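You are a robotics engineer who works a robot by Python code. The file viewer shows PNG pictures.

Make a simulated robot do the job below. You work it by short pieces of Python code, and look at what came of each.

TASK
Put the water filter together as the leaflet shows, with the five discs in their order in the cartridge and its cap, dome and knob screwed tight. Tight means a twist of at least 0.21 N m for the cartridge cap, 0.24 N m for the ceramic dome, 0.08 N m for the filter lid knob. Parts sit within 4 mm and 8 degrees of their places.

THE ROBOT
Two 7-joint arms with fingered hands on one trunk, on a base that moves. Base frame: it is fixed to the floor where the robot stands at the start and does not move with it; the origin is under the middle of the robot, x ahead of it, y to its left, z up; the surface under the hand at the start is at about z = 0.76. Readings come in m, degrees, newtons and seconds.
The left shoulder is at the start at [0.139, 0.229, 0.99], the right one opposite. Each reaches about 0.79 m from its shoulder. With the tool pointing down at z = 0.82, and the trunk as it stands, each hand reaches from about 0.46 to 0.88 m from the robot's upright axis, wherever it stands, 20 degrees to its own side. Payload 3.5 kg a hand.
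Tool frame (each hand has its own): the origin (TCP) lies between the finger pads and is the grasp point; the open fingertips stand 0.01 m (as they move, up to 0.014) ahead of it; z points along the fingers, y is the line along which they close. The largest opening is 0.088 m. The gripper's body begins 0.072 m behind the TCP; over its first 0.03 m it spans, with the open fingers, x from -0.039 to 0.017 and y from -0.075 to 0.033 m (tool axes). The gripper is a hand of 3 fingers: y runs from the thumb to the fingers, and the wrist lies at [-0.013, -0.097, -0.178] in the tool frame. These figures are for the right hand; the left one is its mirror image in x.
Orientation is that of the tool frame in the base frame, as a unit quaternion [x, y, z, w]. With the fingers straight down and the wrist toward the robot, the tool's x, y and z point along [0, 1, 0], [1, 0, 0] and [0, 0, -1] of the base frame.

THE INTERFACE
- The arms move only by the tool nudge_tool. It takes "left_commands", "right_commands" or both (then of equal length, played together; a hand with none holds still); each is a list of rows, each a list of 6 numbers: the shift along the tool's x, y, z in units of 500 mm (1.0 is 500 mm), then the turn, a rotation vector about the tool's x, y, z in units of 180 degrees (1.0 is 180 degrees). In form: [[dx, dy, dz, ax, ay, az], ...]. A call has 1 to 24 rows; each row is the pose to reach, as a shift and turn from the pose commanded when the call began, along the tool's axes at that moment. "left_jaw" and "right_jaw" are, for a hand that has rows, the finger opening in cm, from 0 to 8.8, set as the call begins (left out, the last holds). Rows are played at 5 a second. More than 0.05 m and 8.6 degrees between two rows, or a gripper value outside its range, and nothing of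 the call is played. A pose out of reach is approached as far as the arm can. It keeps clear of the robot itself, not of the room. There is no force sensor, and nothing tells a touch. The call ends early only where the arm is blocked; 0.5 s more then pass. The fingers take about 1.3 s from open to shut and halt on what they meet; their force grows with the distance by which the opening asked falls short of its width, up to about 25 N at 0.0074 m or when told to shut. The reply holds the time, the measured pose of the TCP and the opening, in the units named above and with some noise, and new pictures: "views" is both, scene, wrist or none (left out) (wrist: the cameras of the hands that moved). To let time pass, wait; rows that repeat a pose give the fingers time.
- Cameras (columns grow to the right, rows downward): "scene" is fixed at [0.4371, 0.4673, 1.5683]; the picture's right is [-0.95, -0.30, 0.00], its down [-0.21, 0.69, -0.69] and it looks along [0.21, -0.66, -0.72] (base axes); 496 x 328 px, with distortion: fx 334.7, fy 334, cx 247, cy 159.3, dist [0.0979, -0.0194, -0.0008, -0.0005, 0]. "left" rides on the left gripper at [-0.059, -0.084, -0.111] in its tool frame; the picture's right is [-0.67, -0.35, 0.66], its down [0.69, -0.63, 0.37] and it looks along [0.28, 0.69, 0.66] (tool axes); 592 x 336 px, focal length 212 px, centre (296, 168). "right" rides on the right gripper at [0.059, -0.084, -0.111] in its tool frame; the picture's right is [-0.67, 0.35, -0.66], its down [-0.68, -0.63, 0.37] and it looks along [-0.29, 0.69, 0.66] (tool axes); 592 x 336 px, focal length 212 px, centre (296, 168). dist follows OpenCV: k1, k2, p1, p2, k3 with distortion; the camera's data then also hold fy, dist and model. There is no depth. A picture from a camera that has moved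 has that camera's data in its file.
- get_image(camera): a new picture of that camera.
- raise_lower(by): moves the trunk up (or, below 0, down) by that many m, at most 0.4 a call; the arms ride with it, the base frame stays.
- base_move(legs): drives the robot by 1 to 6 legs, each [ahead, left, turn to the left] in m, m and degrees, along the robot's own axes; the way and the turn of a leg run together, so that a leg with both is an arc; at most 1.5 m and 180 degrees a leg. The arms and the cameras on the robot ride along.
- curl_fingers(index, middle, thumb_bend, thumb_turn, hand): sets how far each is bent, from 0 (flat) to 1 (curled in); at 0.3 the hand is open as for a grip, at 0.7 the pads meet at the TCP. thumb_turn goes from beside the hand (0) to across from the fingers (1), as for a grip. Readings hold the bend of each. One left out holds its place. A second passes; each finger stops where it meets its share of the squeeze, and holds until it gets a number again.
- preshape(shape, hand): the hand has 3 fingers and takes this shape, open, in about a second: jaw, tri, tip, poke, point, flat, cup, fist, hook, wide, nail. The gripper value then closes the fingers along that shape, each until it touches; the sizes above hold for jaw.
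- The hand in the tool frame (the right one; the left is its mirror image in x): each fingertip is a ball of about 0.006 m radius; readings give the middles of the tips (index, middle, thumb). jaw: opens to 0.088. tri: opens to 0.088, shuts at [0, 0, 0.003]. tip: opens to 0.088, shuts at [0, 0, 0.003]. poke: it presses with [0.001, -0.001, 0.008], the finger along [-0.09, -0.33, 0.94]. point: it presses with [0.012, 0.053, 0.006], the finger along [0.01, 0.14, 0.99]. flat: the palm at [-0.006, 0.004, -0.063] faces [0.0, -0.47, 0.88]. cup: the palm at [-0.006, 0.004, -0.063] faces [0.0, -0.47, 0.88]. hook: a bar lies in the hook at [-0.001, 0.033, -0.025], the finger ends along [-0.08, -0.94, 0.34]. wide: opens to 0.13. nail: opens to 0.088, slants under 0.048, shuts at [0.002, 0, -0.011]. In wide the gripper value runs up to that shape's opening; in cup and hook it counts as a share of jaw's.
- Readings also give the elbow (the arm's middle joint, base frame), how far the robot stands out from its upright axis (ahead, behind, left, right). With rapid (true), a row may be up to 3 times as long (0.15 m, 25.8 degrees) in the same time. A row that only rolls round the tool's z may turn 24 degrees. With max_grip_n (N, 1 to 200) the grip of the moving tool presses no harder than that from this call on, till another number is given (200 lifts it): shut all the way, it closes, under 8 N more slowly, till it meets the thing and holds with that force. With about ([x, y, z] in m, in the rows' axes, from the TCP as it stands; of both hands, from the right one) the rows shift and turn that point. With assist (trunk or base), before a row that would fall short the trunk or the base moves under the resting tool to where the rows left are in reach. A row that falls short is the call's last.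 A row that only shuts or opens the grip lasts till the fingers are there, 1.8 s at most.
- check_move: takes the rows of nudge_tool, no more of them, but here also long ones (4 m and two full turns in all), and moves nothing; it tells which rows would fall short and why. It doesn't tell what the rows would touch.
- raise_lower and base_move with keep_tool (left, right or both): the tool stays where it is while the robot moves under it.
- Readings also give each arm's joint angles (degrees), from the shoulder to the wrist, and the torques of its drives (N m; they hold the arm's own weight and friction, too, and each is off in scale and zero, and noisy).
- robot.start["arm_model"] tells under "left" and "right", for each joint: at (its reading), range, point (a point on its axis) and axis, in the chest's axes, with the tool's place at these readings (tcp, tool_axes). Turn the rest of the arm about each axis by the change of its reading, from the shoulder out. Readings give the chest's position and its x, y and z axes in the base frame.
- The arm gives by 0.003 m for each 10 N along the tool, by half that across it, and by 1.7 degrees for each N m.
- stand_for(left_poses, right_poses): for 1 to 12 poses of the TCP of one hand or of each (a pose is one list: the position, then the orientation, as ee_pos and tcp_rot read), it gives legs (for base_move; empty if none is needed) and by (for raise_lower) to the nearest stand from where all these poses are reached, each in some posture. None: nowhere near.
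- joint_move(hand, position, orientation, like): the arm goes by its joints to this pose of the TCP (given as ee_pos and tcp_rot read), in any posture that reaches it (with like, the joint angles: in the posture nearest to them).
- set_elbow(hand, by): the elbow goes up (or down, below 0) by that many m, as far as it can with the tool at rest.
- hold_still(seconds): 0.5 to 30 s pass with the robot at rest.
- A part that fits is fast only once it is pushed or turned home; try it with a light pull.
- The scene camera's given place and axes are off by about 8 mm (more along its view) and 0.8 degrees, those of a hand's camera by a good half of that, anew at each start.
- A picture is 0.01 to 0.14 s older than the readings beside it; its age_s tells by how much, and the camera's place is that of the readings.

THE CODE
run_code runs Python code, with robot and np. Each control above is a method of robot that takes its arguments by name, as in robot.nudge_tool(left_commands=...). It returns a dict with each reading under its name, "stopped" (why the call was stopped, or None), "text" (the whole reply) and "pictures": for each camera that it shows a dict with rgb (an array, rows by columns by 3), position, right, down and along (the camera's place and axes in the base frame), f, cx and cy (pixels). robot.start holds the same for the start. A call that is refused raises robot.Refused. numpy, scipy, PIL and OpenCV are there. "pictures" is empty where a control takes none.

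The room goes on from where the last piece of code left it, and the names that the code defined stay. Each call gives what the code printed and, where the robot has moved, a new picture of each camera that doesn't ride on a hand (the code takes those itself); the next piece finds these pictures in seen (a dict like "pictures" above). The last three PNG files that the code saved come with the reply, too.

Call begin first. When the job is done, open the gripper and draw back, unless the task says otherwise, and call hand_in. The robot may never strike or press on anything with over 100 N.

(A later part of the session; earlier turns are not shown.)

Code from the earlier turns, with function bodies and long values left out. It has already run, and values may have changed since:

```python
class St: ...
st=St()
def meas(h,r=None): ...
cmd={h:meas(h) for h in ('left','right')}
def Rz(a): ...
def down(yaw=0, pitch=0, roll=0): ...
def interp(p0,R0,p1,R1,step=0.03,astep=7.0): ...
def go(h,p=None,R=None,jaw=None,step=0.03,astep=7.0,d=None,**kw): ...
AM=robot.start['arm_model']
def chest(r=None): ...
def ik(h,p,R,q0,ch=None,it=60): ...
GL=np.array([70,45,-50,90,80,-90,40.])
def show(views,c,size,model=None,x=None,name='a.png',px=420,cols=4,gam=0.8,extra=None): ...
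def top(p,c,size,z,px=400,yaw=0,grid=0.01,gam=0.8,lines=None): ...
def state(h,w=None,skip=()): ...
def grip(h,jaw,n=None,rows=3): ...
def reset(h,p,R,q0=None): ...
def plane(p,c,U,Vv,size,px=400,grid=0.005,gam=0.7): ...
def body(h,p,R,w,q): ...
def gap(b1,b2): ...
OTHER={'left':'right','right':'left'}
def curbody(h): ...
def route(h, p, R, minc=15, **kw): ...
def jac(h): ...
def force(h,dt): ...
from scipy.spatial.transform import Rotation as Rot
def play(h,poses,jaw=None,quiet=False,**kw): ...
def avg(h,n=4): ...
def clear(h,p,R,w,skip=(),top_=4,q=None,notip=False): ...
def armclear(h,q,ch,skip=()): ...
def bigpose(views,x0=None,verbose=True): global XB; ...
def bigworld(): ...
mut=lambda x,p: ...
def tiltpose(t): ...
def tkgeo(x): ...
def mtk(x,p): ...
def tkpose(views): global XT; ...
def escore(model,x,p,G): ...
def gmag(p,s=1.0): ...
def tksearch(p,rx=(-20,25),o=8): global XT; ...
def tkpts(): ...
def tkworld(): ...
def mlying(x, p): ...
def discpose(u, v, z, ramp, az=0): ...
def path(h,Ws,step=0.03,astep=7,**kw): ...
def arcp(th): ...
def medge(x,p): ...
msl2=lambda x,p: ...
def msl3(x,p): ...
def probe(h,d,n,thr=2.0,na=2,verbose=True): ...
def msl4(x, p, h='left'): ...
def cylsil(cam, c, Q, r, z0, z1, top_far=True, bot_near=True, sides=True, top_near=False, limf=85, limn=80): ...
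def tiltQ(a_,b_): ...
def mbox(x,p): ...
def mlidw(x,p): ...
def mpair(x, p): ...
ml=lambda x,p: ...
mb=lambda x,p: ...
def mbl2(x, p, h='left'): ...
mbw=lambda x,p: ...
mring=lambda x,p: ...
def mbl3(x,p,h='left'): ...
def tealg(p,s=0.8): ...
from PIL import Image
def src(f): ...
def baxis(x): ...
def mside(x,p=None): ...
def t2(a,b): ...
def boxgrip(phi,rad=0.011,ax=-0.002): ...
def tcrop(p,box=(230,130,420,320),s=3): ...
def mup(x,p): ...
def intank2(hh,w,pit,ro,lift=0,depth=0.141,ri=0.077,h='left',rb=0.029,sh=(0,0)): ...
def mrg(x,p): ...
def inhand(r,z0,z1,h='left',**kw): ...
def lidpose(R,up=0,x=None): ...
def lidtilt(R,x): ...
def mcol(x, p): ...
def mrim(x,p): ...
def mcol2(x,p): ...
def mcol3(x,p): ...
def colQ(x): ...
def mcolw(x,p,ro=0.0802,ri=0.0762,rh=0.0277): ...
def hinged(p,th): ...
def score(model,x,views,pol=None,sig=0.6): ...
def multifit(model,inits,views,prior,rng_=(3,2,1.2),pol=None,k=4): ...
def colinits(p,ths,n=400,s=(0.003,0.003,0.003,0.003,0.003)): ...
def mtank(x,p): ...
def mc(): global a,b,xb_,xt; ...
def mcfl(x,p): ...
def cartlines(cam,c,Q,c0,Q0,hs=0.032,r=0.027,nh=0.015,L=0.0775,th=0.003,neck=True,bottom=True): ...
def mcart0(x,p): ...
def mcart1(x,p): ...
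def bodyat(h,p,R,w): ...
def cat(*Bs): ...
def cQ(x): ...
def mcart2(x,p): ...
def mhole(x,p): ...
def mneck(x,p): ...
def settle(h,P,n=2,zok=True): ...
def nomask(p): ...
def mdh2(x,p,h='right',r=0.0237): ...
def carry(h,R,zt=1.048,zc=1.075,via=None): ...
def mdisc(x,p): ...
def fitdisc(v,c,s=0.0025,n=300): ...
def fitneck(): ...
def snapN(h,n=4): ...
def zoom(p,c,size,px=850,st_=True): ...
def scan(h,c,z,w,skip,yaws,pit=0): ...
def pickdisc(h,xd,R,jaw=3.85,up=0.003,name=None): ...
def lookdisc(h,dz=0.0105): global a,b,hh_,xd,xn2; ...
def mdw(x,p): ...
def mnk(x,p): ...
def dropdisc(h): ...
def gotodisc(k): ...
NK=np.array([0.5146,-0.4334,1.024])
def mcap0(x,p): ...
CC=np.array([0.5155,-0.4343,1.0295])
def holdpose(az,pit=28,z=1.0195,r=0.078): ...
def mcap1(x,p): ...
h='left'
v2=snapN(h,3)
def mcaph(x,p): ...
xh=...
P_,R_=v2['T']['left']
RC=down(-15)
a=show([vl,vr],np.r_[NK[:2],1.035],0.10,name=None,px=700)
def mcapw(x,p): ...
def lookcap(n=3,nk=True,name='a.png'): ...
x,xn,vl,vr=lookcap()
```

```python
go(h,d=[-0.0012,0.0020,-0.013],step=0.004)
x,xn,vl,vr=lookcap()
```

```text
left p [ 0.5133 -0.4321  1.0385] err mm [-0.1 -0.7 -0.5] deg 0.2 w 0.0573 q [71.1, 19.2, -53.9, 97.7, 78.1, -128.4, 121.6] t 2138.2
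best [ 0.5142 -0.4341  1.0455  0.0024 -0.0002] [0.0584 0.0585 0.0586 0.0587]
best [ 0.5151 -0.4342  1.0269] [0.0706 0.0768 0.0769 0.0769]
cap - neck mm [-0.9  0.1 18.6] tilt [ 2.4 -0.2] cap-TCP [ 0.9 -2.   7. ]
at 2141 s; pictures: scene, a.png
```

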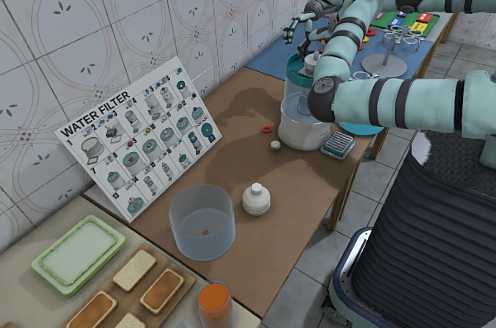

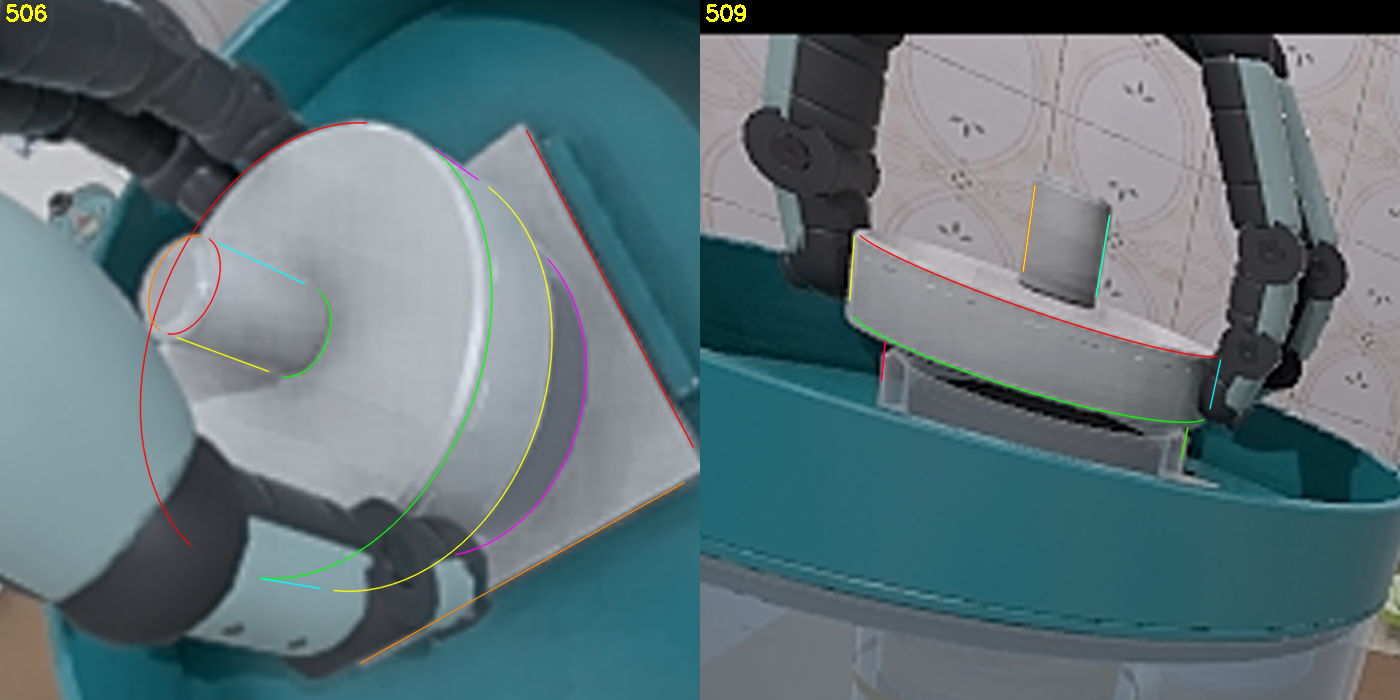

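```python
go(h,d=[0.0004,0,0],quiet=True)
print(probe(h,[0,0,-0.0013],13,thr=2.5,na=2))
x,xn,vl,vr=lookcap()
```

```text
p [ 0.5132 -0.4323  1.0379] lag -0.4 F [-0.2 -0.1  0.3] w 0.0573
  p [ 0.5139 -0.4332  1.0368] lag -0.2 F [-0.3  0.1  0.5] w 0.0573
  p [ 0.5143 -0.433   1.0351] lag -0.6 F [-0.  -0.  -0.1] w 0.0573
  p [ 0.5141 -0.4335  1.0324] lag -2.0 F [-0.5 -0.2 -0. ] w 0.0573
  p [ 0.515  -0.4334  1.0316] lag -1.5 F [-0.9 -0.6  0.7] w 0.0573
  p [ 0.5145 -0.433   1.031 ] lag -0.8 F [-1.2 -0.6  0.5] w 0.0573
  p [ 0.5137 -0.4334  1.0305] lag 0.0 F [-0.7 -1.3  0.2] w 0.0573
  p [ 0.5135 -0.4331  1.0302] lag 1.0 F [-2.5  0.6 -1.2] w 0.0573
  p [ 0.5144 -0.4334  1.0284] lag 0.5 F [-1.8  0.6 -3.2] w 0.0567
True
best [ 0.515  -0.4343  1.0354  0.0028 -0.0005] [0.0593 0.0593 0.0595 0.0596]
best [ 0.5143 -0.435   1.0268] [0.0529 0.053  0.0477 0.0515]
cap - neck mm [0.6 0.7 8.7] tilt [ 2.8 -0.5] cap-TCP [ 1.  -1.1  6.8]
at 2160 s; pictures: scene, a.png
```

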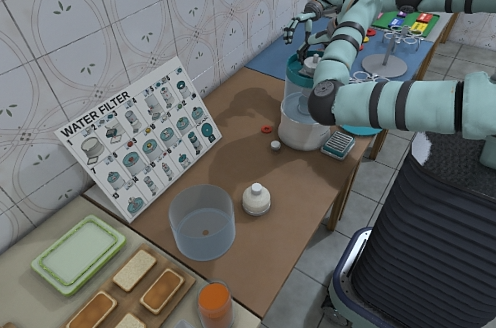

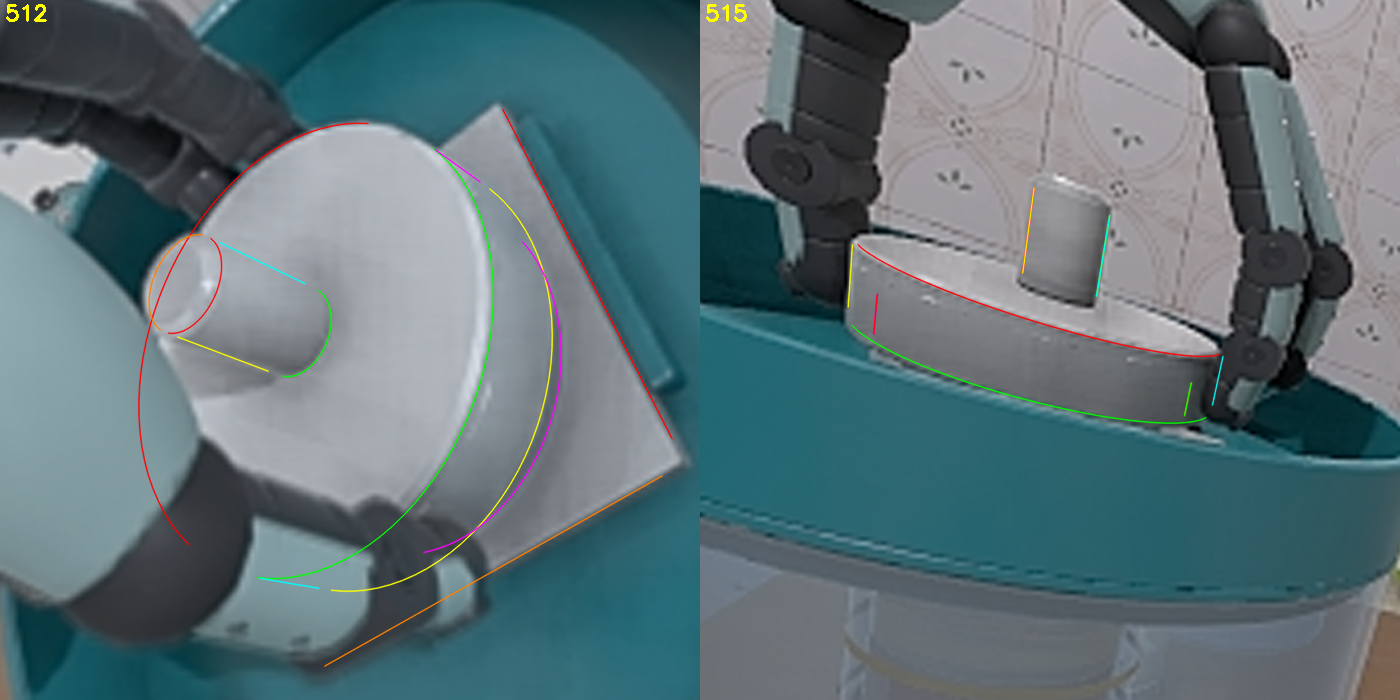

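```python
def wrench(h,dt,c=None):
    J=jac(h); w=1/np.array([0.8,0.8,0.4,0.4,0.06,0.06,0.06]); A=J.T*w[:,None]
    A=np.vstack([A,np.diag([0,0,0,3,3,0.])]); W=np.linalg.lstsq(A,np.r_[dt*w,np.zeros(6)],rcond=None)[0]
    return W
def yawof(R): return np.degrees(np.arctan2(R[1,1],R[0,1]))
def twist(h,off,dyaw,dz=0,st_=5,**kw):
    # off: the part's axis in the tool frame; the axis stays where it is
    p,R=cmd[h]; c=p+R@np.array(off); n=max(1,int(np.ceil(abs(dyaw)/st_)))
    return play(h,[(c+Rz(dyaw*i/n)@(p-c)+[0,0,dz*i/n],Rz(dyaw*i/n)@R) for i in range(1,n+1)],quiet=True,**kw)
OFF=np.array([-0.0012,0.0008,0.0]); print(cmd[h][1]@OFF, yawof(cmd[h][1]))
def lg(h,n=2):
    p,t,w=avg(h,n); print('  yaw %.1f'%yawof(meas(h)[1]),'lag %.2f'%(yawof(meas(h)[1])-yawof(cmd[h][1])),p.round(4),'zlag %.1f'%((p[2]-cmd[h][0][2])*1000),'t',t.round(2),'w %.4f'%w,'tips x',np.round(np.array(st.r[h+'_fingertips'])[:,0]*1000,1)); return p,t
lg(h)
for i in range(4):
    twist(h,OFF,-20,-0.0002); lg(h)
vl=snapN('left',3); vr=snapN('right',3)
show([vl,vr],x[:3]-[0,0,0.012],0.10,lambda x_,p:mcapw(x,p),x,px=700); print(st.r[h+'_joint angles'])
```

```text
[ 0.0005 -0.0014  0.    ] -15.000000000000002
  yaw -15.0 lag 0.05 [ 0.5141 -0.4332  1.0283] zlag 1.0 t [16.08  2.86  3.26  2.6   0.02 -0.04 -0.05] w 0.0579 tips x [-7.5  6.7  0.4]
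  yaw -34.9 lag 0.13 [ 0.5141 -0.4324  1.0287] zlag 1.6 t [16.74  2.38  3.47  2.94 -0.09  0.16  0.03] w 0.0575 tips x [-7.5  6.8  1.4]
  yaw -54.8 lag 0.17 [ 0.5151 -0.4322  1.028 ] zlag 1.1 t [17.06  3.3   3.51  2.58 -0.28  0.06 -0.06] w 0.0571 tips x [-8.6  6.9 -0.1]
  yaw -74.9 lag 0.06 [ 0.515  -0.4318  1.0274] zlag 0.7 t [17.38  3.58  3.44  3.1   0.04  0.16 -0.01] w 0.0566 tips x [-6.5  8.   0. ]
  yaw -95.2 lag -0.16 [ 0.5155 -0.4316  1.0267] zlag 0.3 t [18.01  4.26  3.28  3.42  0.16  0.32 -0.03] w 0.0564 tips x [-6.5  7.   0. ]
[65.5, 25.9, -43.8, 86.3, 99.6, -87.7, 8.5]
at 2173 s; pictures: scene, a.png
```

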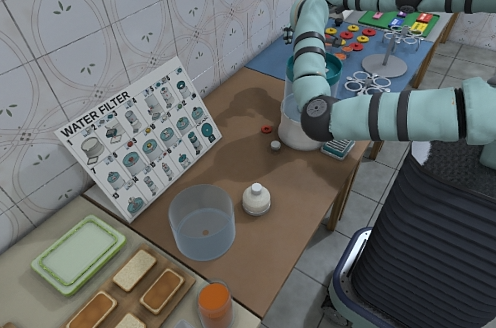

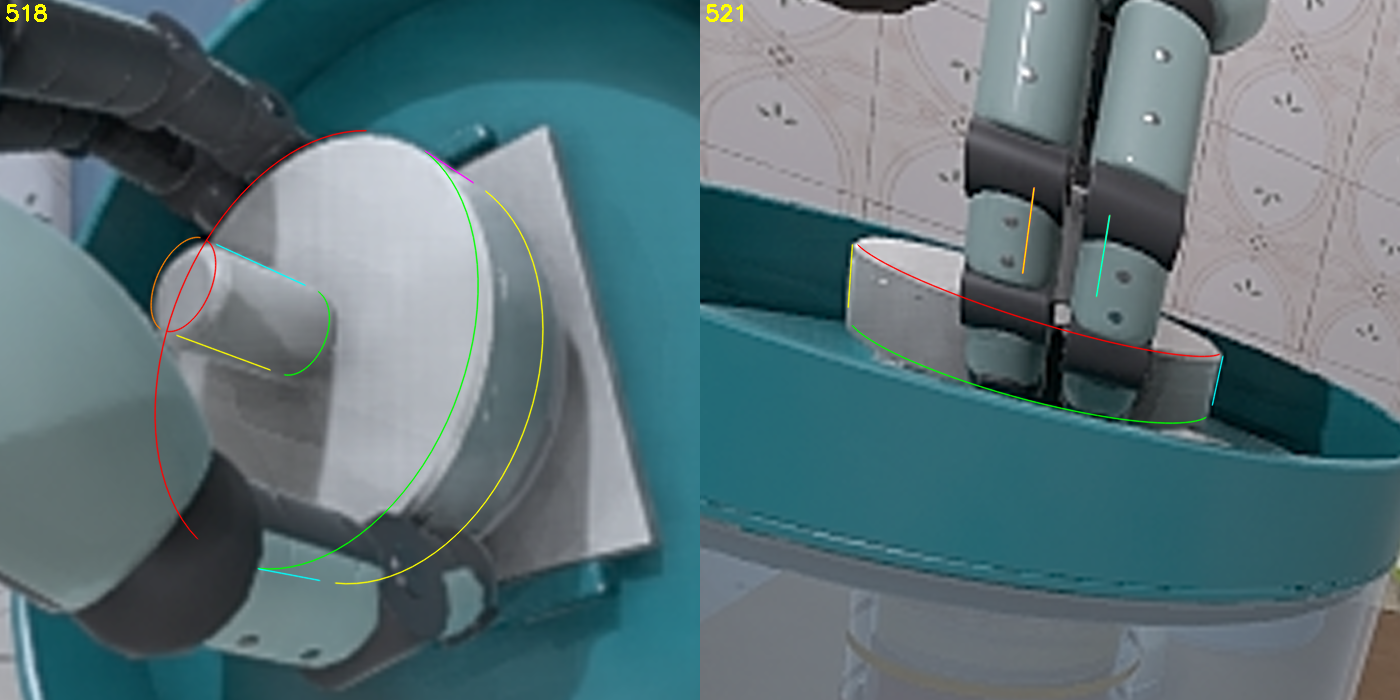

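```python
print(AM['left']['range']); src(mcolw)
def flange(yaw,c=NK,z=1.008):
    t=np.linspace(-1,1,14); L=[]
    for k in range(4):
        n=Rz(yaw+90*k)@np.array([1,0,0.]); e=np.cross([0,0,1.],n); L.append(np.r_[c[:2],z]+0.033*(n[None]+t[:,None]*e[None]))
    return L
a=top(vl,np.r_[NK[:2],1.008],0.18,900) if False else None
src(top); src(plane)
show([vl],np.r_[NK[:2],1.015],0.16,lambda x_,p:flange(-22.2),x,px=1000)
```

```text
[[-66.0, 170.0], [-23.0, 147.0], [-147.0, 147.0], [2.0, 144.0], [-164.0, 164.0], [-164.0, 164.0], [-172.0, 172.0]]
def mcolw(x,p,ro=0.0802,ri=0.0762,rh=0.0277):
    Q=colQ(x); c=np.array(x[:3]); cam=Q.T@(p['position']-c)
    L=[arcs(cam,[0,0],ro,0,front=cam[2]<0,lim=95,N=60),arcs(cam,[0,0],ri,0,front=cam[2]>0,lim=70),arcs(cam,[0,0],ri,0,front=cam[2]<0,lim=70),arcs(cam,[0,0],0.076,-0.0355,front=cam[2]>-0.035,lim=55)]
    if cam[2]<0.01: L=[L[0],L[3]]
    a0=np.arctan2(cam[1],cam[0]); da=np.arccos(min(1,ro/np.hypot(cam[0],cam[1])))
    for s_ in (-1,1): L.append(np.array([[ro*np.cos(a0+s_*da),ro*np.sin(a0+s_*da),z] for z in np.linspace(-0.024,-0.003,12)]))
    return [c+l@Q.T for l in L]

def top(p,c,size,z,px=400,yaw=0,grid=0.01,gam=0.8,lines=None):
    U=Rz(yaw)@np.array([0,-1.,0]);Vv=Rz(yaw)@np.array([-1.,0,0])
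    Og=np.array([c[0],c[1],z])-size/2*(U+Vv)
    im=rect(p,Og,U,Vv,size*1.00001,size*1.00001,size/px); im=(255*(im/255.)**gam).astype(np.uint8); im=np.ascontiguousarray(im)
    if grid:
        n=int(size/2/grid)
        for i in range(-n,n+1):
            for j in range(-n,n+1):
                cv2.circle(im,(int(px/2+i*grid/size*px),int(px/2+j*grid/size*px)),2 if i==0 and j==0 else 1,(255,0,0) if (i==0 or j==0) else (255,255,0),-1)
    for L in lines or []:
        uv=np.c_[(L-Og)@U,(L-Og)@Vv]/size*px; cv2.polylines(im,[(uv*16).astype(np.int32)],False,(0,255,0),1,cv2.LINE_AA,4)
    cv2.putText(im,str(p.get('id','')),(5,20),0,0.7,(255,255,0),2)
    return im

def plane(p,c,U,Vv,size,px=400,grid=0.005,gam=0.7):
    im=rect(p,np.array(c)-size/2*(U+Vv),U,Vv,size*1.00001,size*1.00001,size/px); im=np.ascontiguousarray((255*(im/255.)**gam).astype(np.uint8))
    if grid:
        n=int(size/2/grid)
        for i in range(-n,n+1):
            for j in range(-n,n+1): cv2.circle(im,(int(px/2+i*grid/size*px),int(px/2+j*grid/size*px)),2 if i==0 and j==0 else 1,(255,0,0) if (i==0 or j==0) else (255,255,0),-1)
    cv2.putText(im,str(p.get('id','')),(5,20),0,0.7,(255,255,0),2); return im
at 2173 s; pictures: a.png
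```

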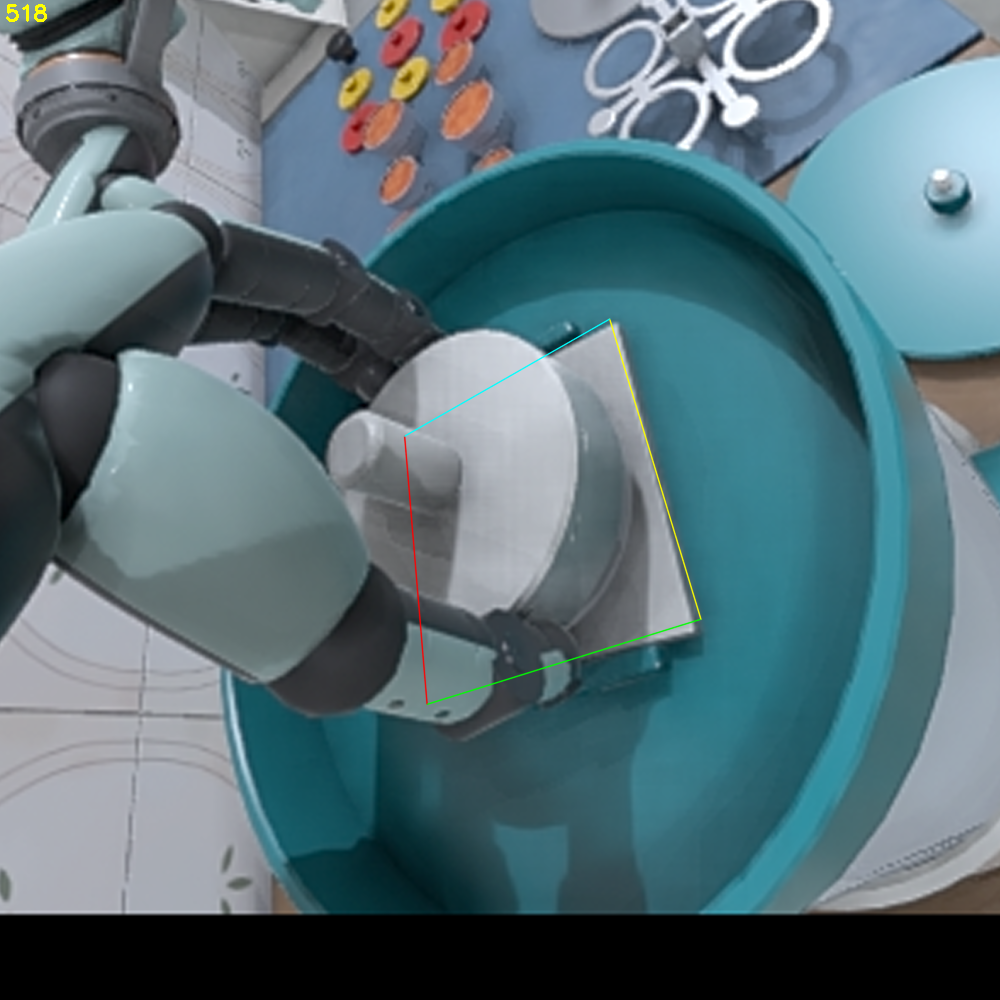

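```python
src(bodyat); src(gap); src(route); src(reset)
for az in (-150,-135,-120,-100):
    p,R=holdpose(az); q,e=ik('right',p,R,GL.copy(),chest(),80)
    b=body('right',p,R,0.03,q)
    print(az,'e %.4f'%e,q.round(),armclear('right',q,chest()),[ (yw,round(gap(bodyat('left',np.r_[NK[:2],1.024],down(yw),0.074),b)*1000)) for yw in (-10,-25,-50,-75,-90,-110)])
```

```text
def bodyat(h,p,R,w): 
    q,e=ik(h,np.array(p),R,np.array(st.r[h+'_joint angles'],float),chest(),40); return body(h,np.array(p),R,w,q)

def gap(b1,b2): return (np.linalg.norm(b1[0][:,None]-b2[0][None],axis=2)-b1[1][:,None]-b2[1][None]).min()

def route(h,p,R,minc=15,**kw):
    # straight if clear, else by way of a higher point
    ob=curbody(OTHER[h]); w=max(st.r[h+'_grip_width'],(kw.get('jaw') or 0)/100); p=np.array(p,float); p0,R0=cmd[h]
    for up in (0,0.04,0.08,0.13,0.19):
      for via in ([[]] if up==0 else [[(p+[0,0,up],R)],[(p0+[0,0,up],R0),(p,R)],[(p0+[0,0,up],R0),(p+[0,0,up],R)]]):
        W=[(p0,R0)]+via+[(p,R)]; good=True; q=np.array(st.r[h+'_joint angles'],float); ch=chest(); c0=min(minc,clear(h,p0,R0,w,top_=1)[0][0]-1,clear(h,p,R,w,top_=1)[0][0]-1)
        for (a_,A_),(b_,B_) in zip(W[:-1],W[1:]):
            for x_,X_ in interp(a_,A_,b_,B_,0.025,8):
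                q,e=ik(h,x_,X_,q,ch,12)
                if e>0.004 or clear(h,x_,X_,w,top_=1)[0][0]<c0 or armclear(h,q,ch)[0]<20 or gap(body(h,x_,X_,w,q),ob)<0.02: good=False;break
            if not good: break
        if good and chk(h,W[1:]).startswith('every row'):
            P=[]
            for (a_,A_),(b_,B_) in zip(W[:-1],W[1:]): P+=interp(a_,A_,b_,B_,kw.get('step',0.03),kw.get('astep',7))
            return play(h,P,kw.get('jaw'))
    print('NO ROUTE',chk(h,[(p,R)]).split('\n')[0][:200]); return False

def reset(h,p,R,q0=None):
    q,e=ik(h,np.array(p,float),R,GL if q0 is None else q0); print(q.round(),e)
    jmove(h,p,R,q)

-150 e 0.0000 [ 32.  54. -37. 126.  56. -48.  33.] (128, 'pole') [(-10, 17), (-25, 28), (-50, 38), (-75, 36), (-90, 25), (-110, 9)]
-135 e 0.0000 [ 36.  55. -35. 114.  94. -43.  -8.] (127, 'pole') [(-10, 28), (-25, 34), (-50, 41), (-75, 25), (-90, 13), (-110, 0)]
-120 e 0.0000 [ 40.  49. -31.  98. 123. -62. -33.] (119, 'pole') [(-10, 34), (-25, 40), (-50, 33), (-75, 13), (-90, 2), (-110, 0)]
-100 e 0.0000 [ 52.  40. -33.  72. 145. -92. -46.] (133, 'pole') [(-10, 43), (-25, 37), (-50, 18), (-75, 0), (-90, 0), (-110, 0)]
at 2173 s; pictures: none, as the robot has not moved
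```

```python
grip(h,7.3); go(h,d=[0,0,0.001],quiet=True)
twist(h,OFF,80,0,st_=8); lg(h)
x,xn,vl,vr=lookcap(nk=False); vrcap0=vr; vlcap0=vl; POBS=(cmd['right'][0].copy(),cmd['right'][1].copy()); print(x)
```

```text
left p [ 0.5156 -0.433   1.0266] err mm [ 0.1 -0.9  0.1] deg 0.2 w 0.0697 q [65.4, 25.9, -43.8, 86.3, 99.6, -87.7, 8.4] t 2174.9
   tips [[-0.0069, 0.0426, 0.0031], [0.0072, 0.0431, 0.003], [0.0006, -0.0434, 0.0021]] bend [0.37, 0.37, 0.39, 0.98]
  yaw -15.2 lag -0.21 [ 0.5148 -0.432   1.0266] zlag -0.9 t [17.47  3.49  3.7   2.82 -0.46 -0.14 -0.01] w 0.0696 tips x [-6.9  7.2  0.6]
best [ 0.5148 -0.4335  1.0335  0.0004  0.0001] [0.0616 0.0615 0.0613 0.0611]
[ 0.5148 -0.4335  1.0335  0.0004  0.0001]
at 2182 s; pictures: scene, a.png
```

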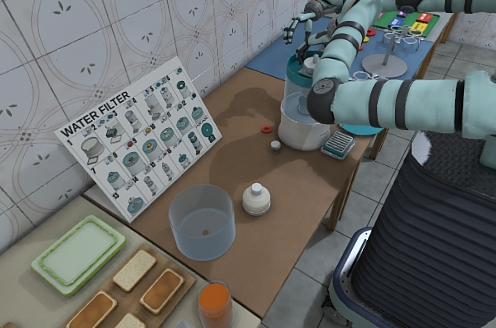

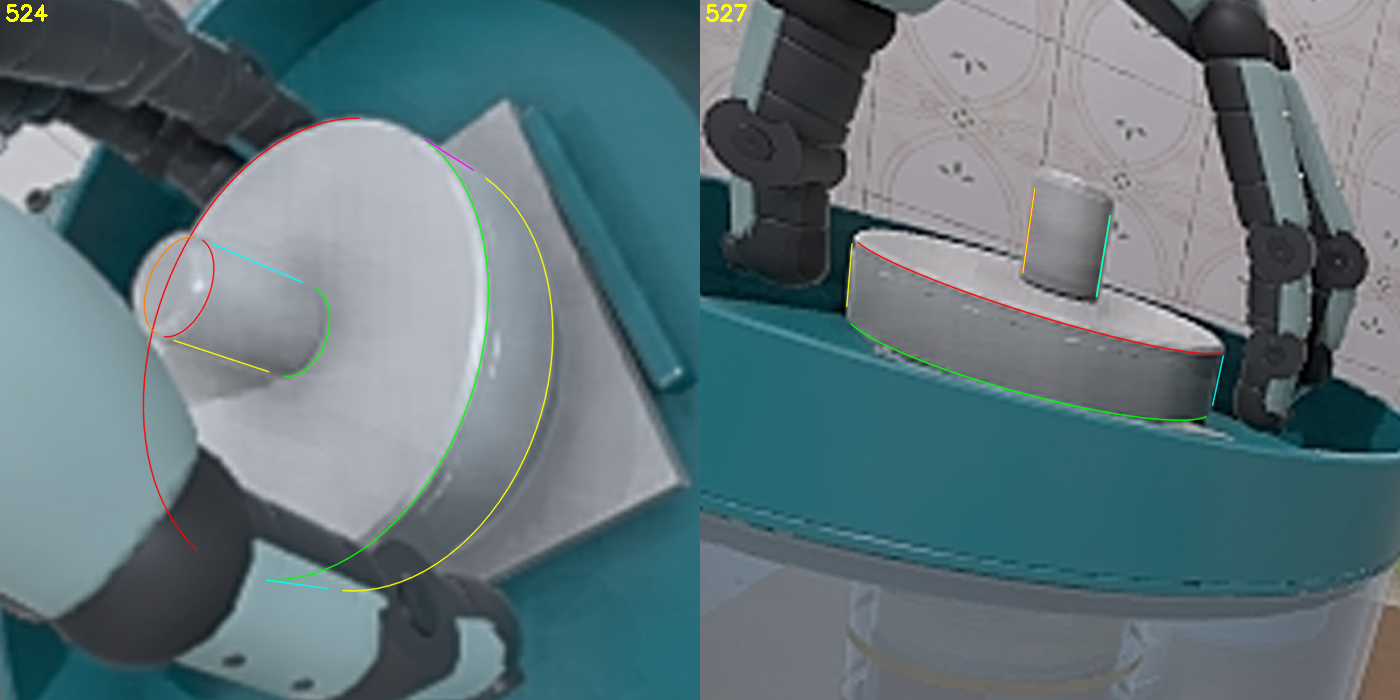

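```python
go(h,d=[-0.0004,-0.0005,-0.0005],quiet=True)
grip(h,6.5); grip(h,5.6); lg(h)
go(h,d=[0,0,-0.0008],quiet=True); lg(h)
for i in range(4):
    twist(h,OFF,-20,-0.0003); p,t=lg(h)
grip(h,7.3); go(h,d=[0,0,0.001],quiet=True)
twist(h,OFF,80,0,st_=8); lg(h)
x,xn,vl,vr=lookcap(nk=False); print(x)
c=np.r_[NK[:2],1.03]
Image.fromarray(np.hstack([show([q],c,0.08,name=None,px=700) for q in (vrcap0,vr)])).save('b.png')
```

```text
left p [ 0.5146 -0.433   1.0253] err mm [ 1.2 -1.1 -1.7] deg 0.4 w 0.0659 q [70.9, 20.0, -56.1, 97.6, 76.0, -124.8, 120.7] t 2183.4
   tips [[-0.0064, 0.0381, 0.0043], [0.0075, 0.0393, 0.003], [-0.0002, -0.0386, 0.0036]] bend [0.4, 0.4, 0.41, 0.99]
left p [ 0.5147 -0.4331  1.0254] err mm [ 1.3 -1.2 -1.6] deg 0.4 w 0.0586 q [70.9, 19.9, -56.1, 97.6, 76.0, -124.8, 120.7] t 2184.9
   tips [[-0.0079, 0.0347, 0.0043], [0.0066, 0.0347, 0.0038], [-0.0003, -0.0352, 0.0031]] bend [0.43, 0.43, 0.44, 0.99]
  yaw -15.2 lag -0.21 [ 0.5147 -0.4331  1.0252] zlag -1.8 t [17.57  3.07  4.02  3.04 -0.4  -0.2  -0.01] w 0.0576 tips x [-8.1  6.6 -0.3]
  yaw -15.2 lag -0.21 [ 0.5147 -0.4333  1.025 ] zlag -1.2 t [16.95  2.58  3.53  2.79 -0.15  0.14  0.02] w 0.0577 tips x [-8.1  6.6 -0.3]
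  yaw -34.8 lag 0.18 [ 0.513  -0.4327  1.0262] zlag 0.3 t [16.98  3.64  3.58  1.78 -0.61 -0.18 -0.02] w 0.0575 tips x [-8.1  6.6 -1.5]
  yaw -55.1 lag -0.09 [ 0.513  -0.433   1.0259] zlag 0.3 t [16.8   3.32  3.44  2.66 -0.22  0.14 -0.05] w 0.0576 tips x [-7.4  6.6 -0.3]
  yaw -75.2 lag -0.18 [ 0.5149 -0.4334  1.0245] zlag -0.8 t [17.76  3.79  3.6   2.82  0.08  0.3  -0.02] w 0.0575 tips x [-7.4  6.6 -0.3]
  yaw -95.2 lag -0.16 [ 0.5154 -0.4335  1.0244] zlag -0.6 t [18.27  5.2   3.58  2.79 -0.16  0.16 -0.08] w 0.0575 tips x [-7.4  6.6 -1. ]
left p [ 0.5163 -0.4339  1.025 ] err mm [ 1.2 -1.3  0. ] deg 0.2 w 0.072 q [66.1, 26.6, -45.4, 86.2, 99.9, -86.2, 8.2] t 2197.7
   tips [[-0.0065, 0.0414, 0.003], [0.0076, 0.0417, 0.003], [-0.0003, -0.0429, 0.0019]] bend [0.37, 0.37, 0.37, 0.98]
  yaw -15.1 lag -0.11 [ 0.5152 -0.4333  1.0251] zlag -0.9 t [17.49  3.76  3.84  2.76 -0.53 -0.18 -0.  ] w 0.0720 tips x [-6.5  7.6 -0.3]
best [ 0.5164 -0.4348  1.0333  0.0012 -0.0003] [0.0628 0.0628 0.0627 0.0627]
[ 0.5164 -0.4348  1.0333  0.0012 -0.0003]
at 2205 s; pictures: scene, a.png, b.png
```

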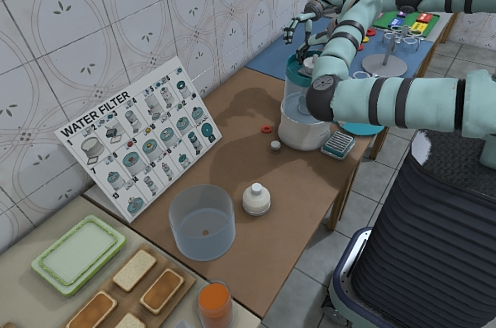

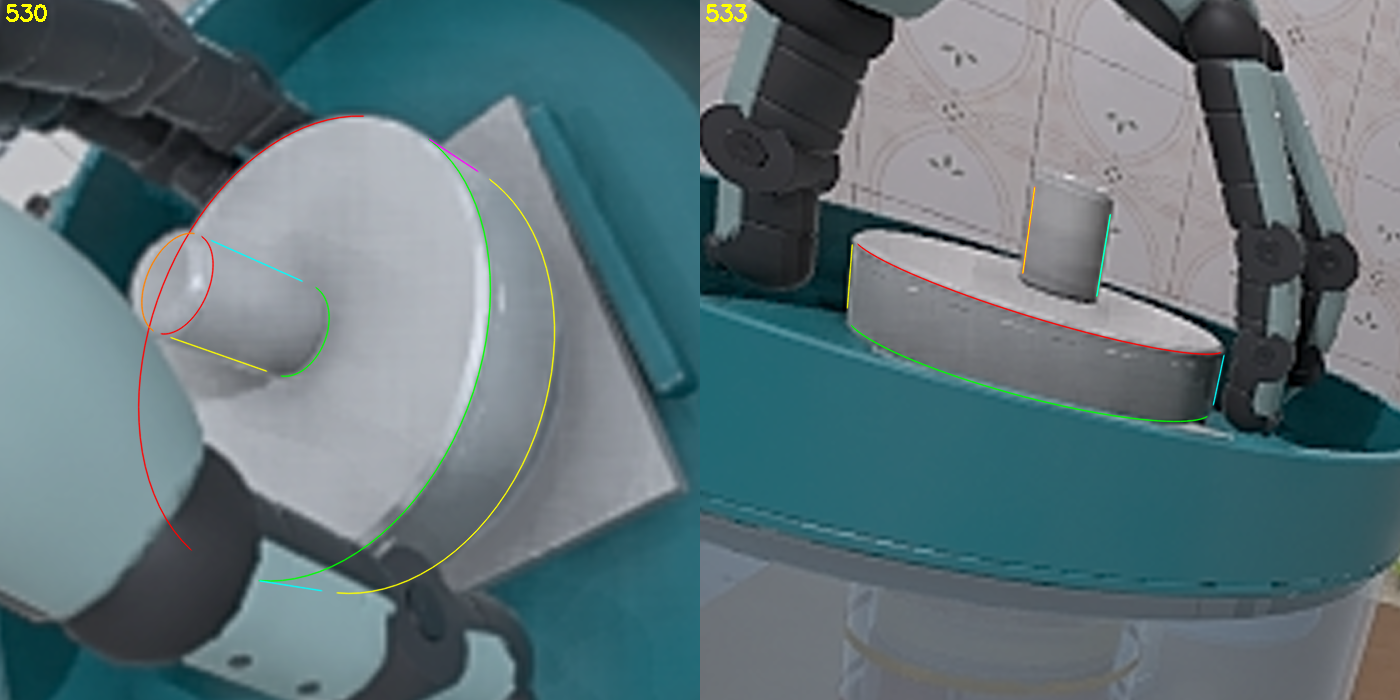

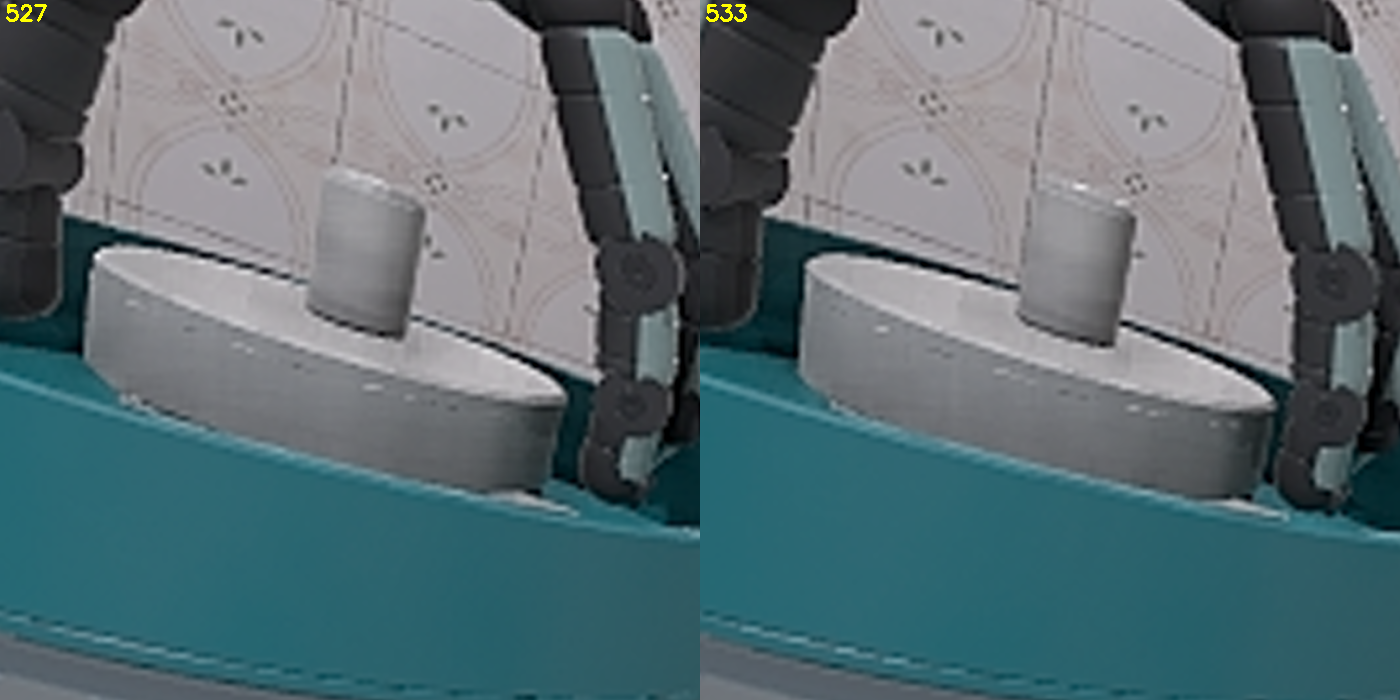

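```python
PH,RH=holdpose(-140)
grip('right',3.0)
print(clear('right',PH,RH,0.03,top_=5))
ok=route('right',PH+[0,0,0.045],RH)
print(ok); state('right')
vr=snapN('right',2); vl=snapN('left',2)
Image.fromarray(np.vstack([vr['rgb'],vl['rgb']])).resize((1184,1344),Image.LANCZOS).save('a.png')
```

```text
right p [ 0.5941 -0.5805  1.0046] err mm [ 1.4 -0.8 -0.8] deg 0.2 w 0.0296 q [71.9, 24.9, -23.6, 11.0, 146.5, -102.2, -39.9] t 2206.3
   tips [[0.0067, 0.0209, 0.0037], [-0.0072, 0.0208, 0.0029], [-0.0001, -0.0219, 0.0028]] bend [0.56, 0.56, 0.57, 1.0]
[(9, 'lower', 'tip'), (11, 'cfloor', 'tip'), (26, 'neck', 'tip'), (114, 'tap', 'tip'), (129, 'stand', 'tip')]
NO ROUTE every row is in reach
False
clear [(71, 'lower', 'tip'), (73, 'cfloor', 'tip'), (126, 'neck', 'tip'), (138, 'stand', 'tip')] arm (173, 'lower') elbow [ 0.4578 -0.5178  1.1642] chest z 1.2274
at 2208 s; pictures: scene, a.png
```

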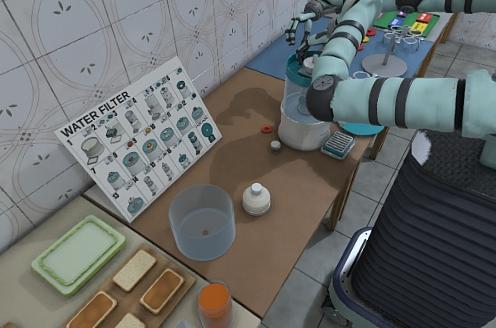

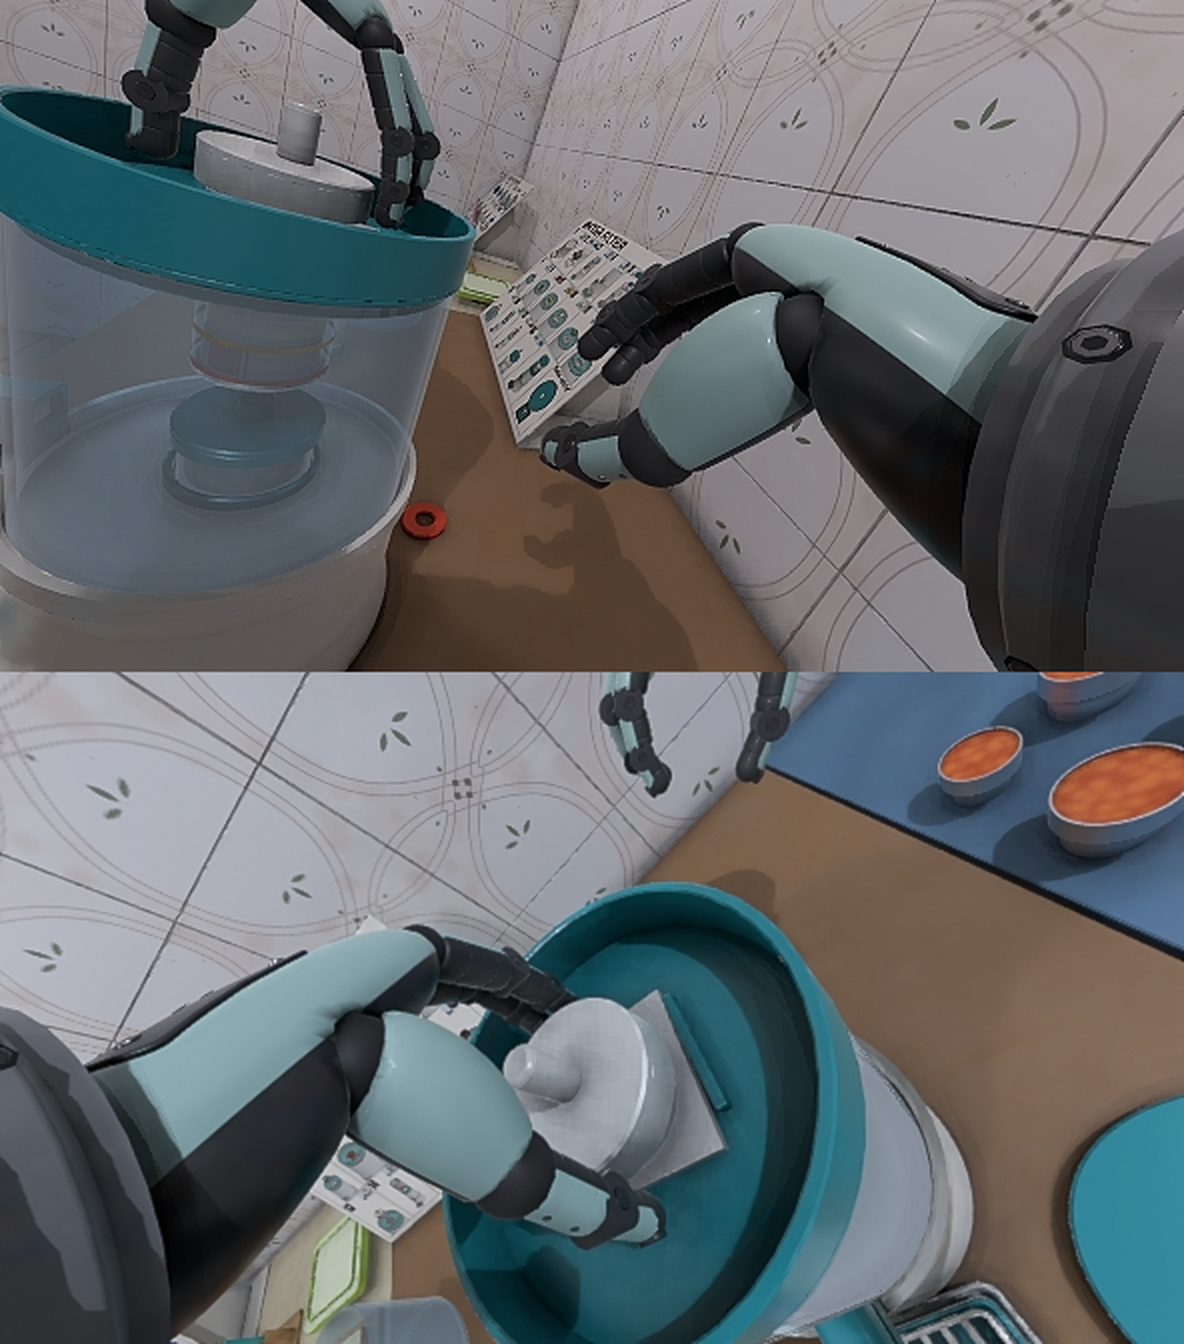

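```python
def pathinfo(h,W,w,skip=()):
    ob=curbody(OTHER[h]); q=np.array(st.r[h+'_joint angles'],float); ch=chest(); pp=cmd[h]
    for b_ in W:
        c=[];g=[];a=[];E=[]
        for x_,X_ in interp(pp[0],pp[1],np.array(b_[0],float),b_[1],0.01,5):
            q,e=ik(h,x_,X_,q,ch,15); E.append(e); c.append(clear(h,x_,X_,w,skip=skip,top_=1)[0]); a.append(armclear(h,q,ch,skip)); g.append(gap(body(h,x_,X_,w,q),ob))
        print('  ',np.round(b_[0],3),'clear',min(c),'arm',min(a),'gap %.0f'%(min(g)*1000),'e %.4f'%max(E),q.round()); pp=(np.array(b_[0],float),b_[1])
W=[holdpose(-135,z=1.05,r=0.16),holdpose(-140,z=1.05,r=0.11),holdpose(-140,z=1.047),holdpose(-140)]
pathinfo('right',W,0.03)
```

```text
[ 0.402 -0.547  1.05 ] clear (27, 'lower', 'tip') arm (115, 'pole') gap 60 e 0.0001 [ 20.  60. -13. 121. 109. -55. -14.]
   [ 0.431 -0.505  1.05 ] clear (23, 'lower', 'tip') arm (137, 'pole') gap 24 e 0.0000 [ 27.  55. -21. 124.  89. -53.   4.]
   [ 0.456 -0.484  1.047] clear (10, 'lower', 'tip') arm (124, 'pole') gap 22 e 0.0002 [ 32.  50. -25. 120.  84. -55.   8.]
   [ 0.456 -0.484  1.02 ] clear (9, 'lower', 'tip') arm (125, 'pole') gap 24 e 0.0001 [ 29.  48. -26. 118.  83. -52.   3.]
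at 2208 s; pictures: none, as the robot has not moved
```

```python
print(path('right',W[:3],step=0.02,astep=6))
vr=snapN('right',2); vl=snapN('left',2)
xco=multifit(mcolw,[np.r_[CC[:2],1.0295,0,0]+[a,b,0,0,0] for a in (-0.002,0,0.002) for b in (-0.002,0,0.002)],[vl,vr],prior=[0.005,0.005,0.003,0.002,0.002])
show([vl,vr],np.r_[CC[:2],1.03],0.2,mcolw,xco,px=700)
```

```text
right p [ 0.454  -0.4837  1.0464] err mm [-1.7  0.7 -0.6] deg 0.2 w 0.0291 q [29.2, 44.4, -20.7, 121.2, 84.0, -61.6, 8.1] t 2211.9
True
best [ 0.5157 -0.4357  1.0321 -0.0015 -0.0006] [0.0586 0.0589 0.0603 0.0532]
at 2214 s; pictures: scene, a.png
```

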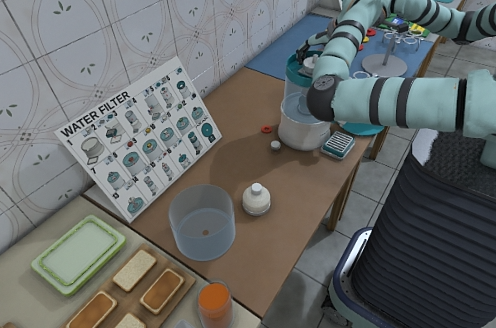

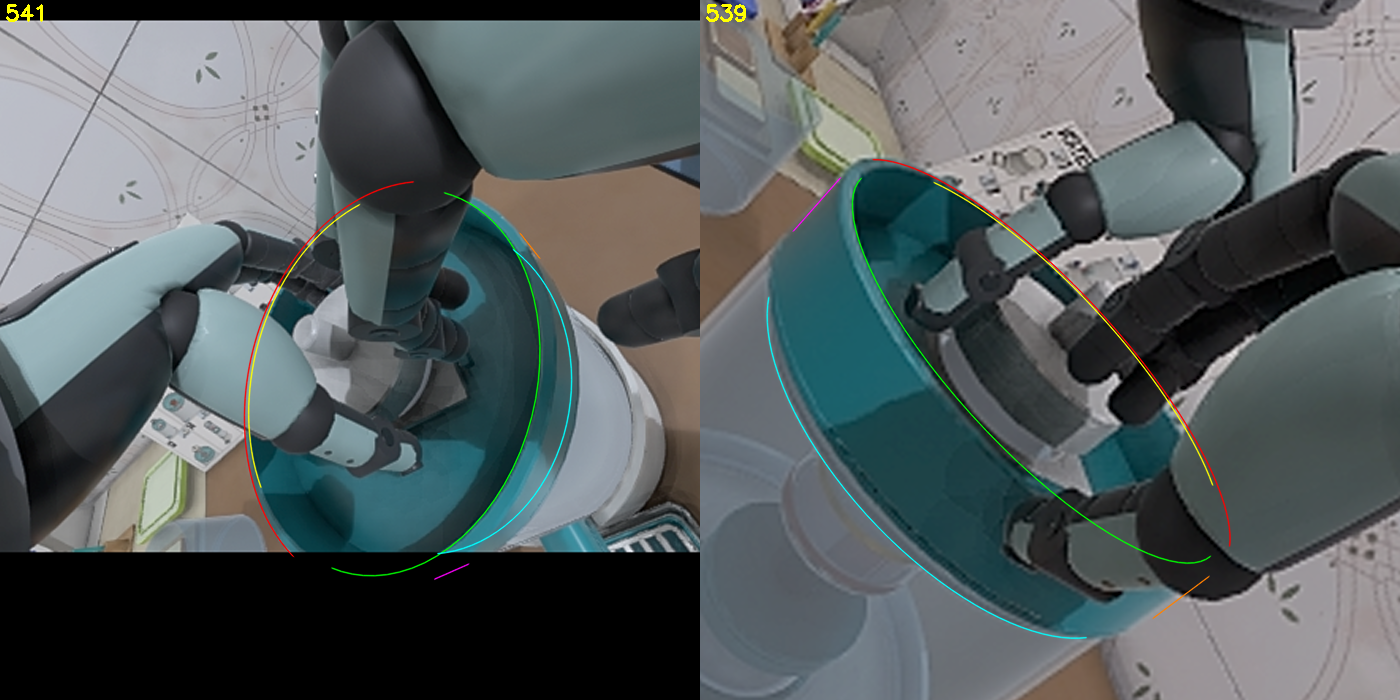

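```python
PH,RH=holdpose(-140); PH=PH+[0.0008,-0.0010,0.001]
go('right',PH,RH,step=0.006)
p0r,t0r,_=avg('right',3); print(p0r)
grip('right',1.4); p,t,w=avg('right',2); print(force('right',t-t0r).round(1),w)
grip('right',0.0,n=12); p,t,w=avg('right',2); print(force('right',t-t0r).round(1),w,p)
vr=snapN('right',2); vl=snapN('left',2)
show([vl,vr],np.r_[CC[:2],1.03],0.2,mcolw,xco,px=700)
```

```text
right p [ 0.454  -0.4839  1.0199] err mm [-2.5  1.5 -0.6] deg 0.3 w 0.0291 q [26.4, 42.9, -21.7, 119.2, 82.5, -58.8, 3.2] t 2215.3
[ 0.454  -0.4838  1.0201]
right p [ 0.454  -0.4837  1.0201] err mm [-2.5  1.7 -0.4] deg 0.3 w 0.0121 q [26.5, 42.9, -21.7, 119.2, 82.5, -58.9, 3.3] t 2218.5
   tips [[0.0082, 0.0127, 0.0041], [-0.0077, 0.0127, 0.0033], [-0.0001, -0.015, 0.0022]] bend [0.63, 0.64, 0.65, 1.0]
[ 0.1  0.1 -0. ] 0.0125
right p [ 0.4543 -0.4837  1.0196] err mm [-2.2  1.7 -0.9] deg 0.3 w 0.0005 q [26.5, 42.9, -21.8, 119.2, 82.4, -59.0, 3.6] t 2220.9
   tips [[0.009, 0.0051, 0.0031], [-0.0079, 0.006, 0.0032], [0.0006, -0.0075, 0.002]] bend [0.69, 0.7, 0.69, 1.0]
[-0.5  0.1  1.2] 0.0005 [ 0.4543 -0.4837  1.0196]
at 2224 s; pictures: scene, a.png
```

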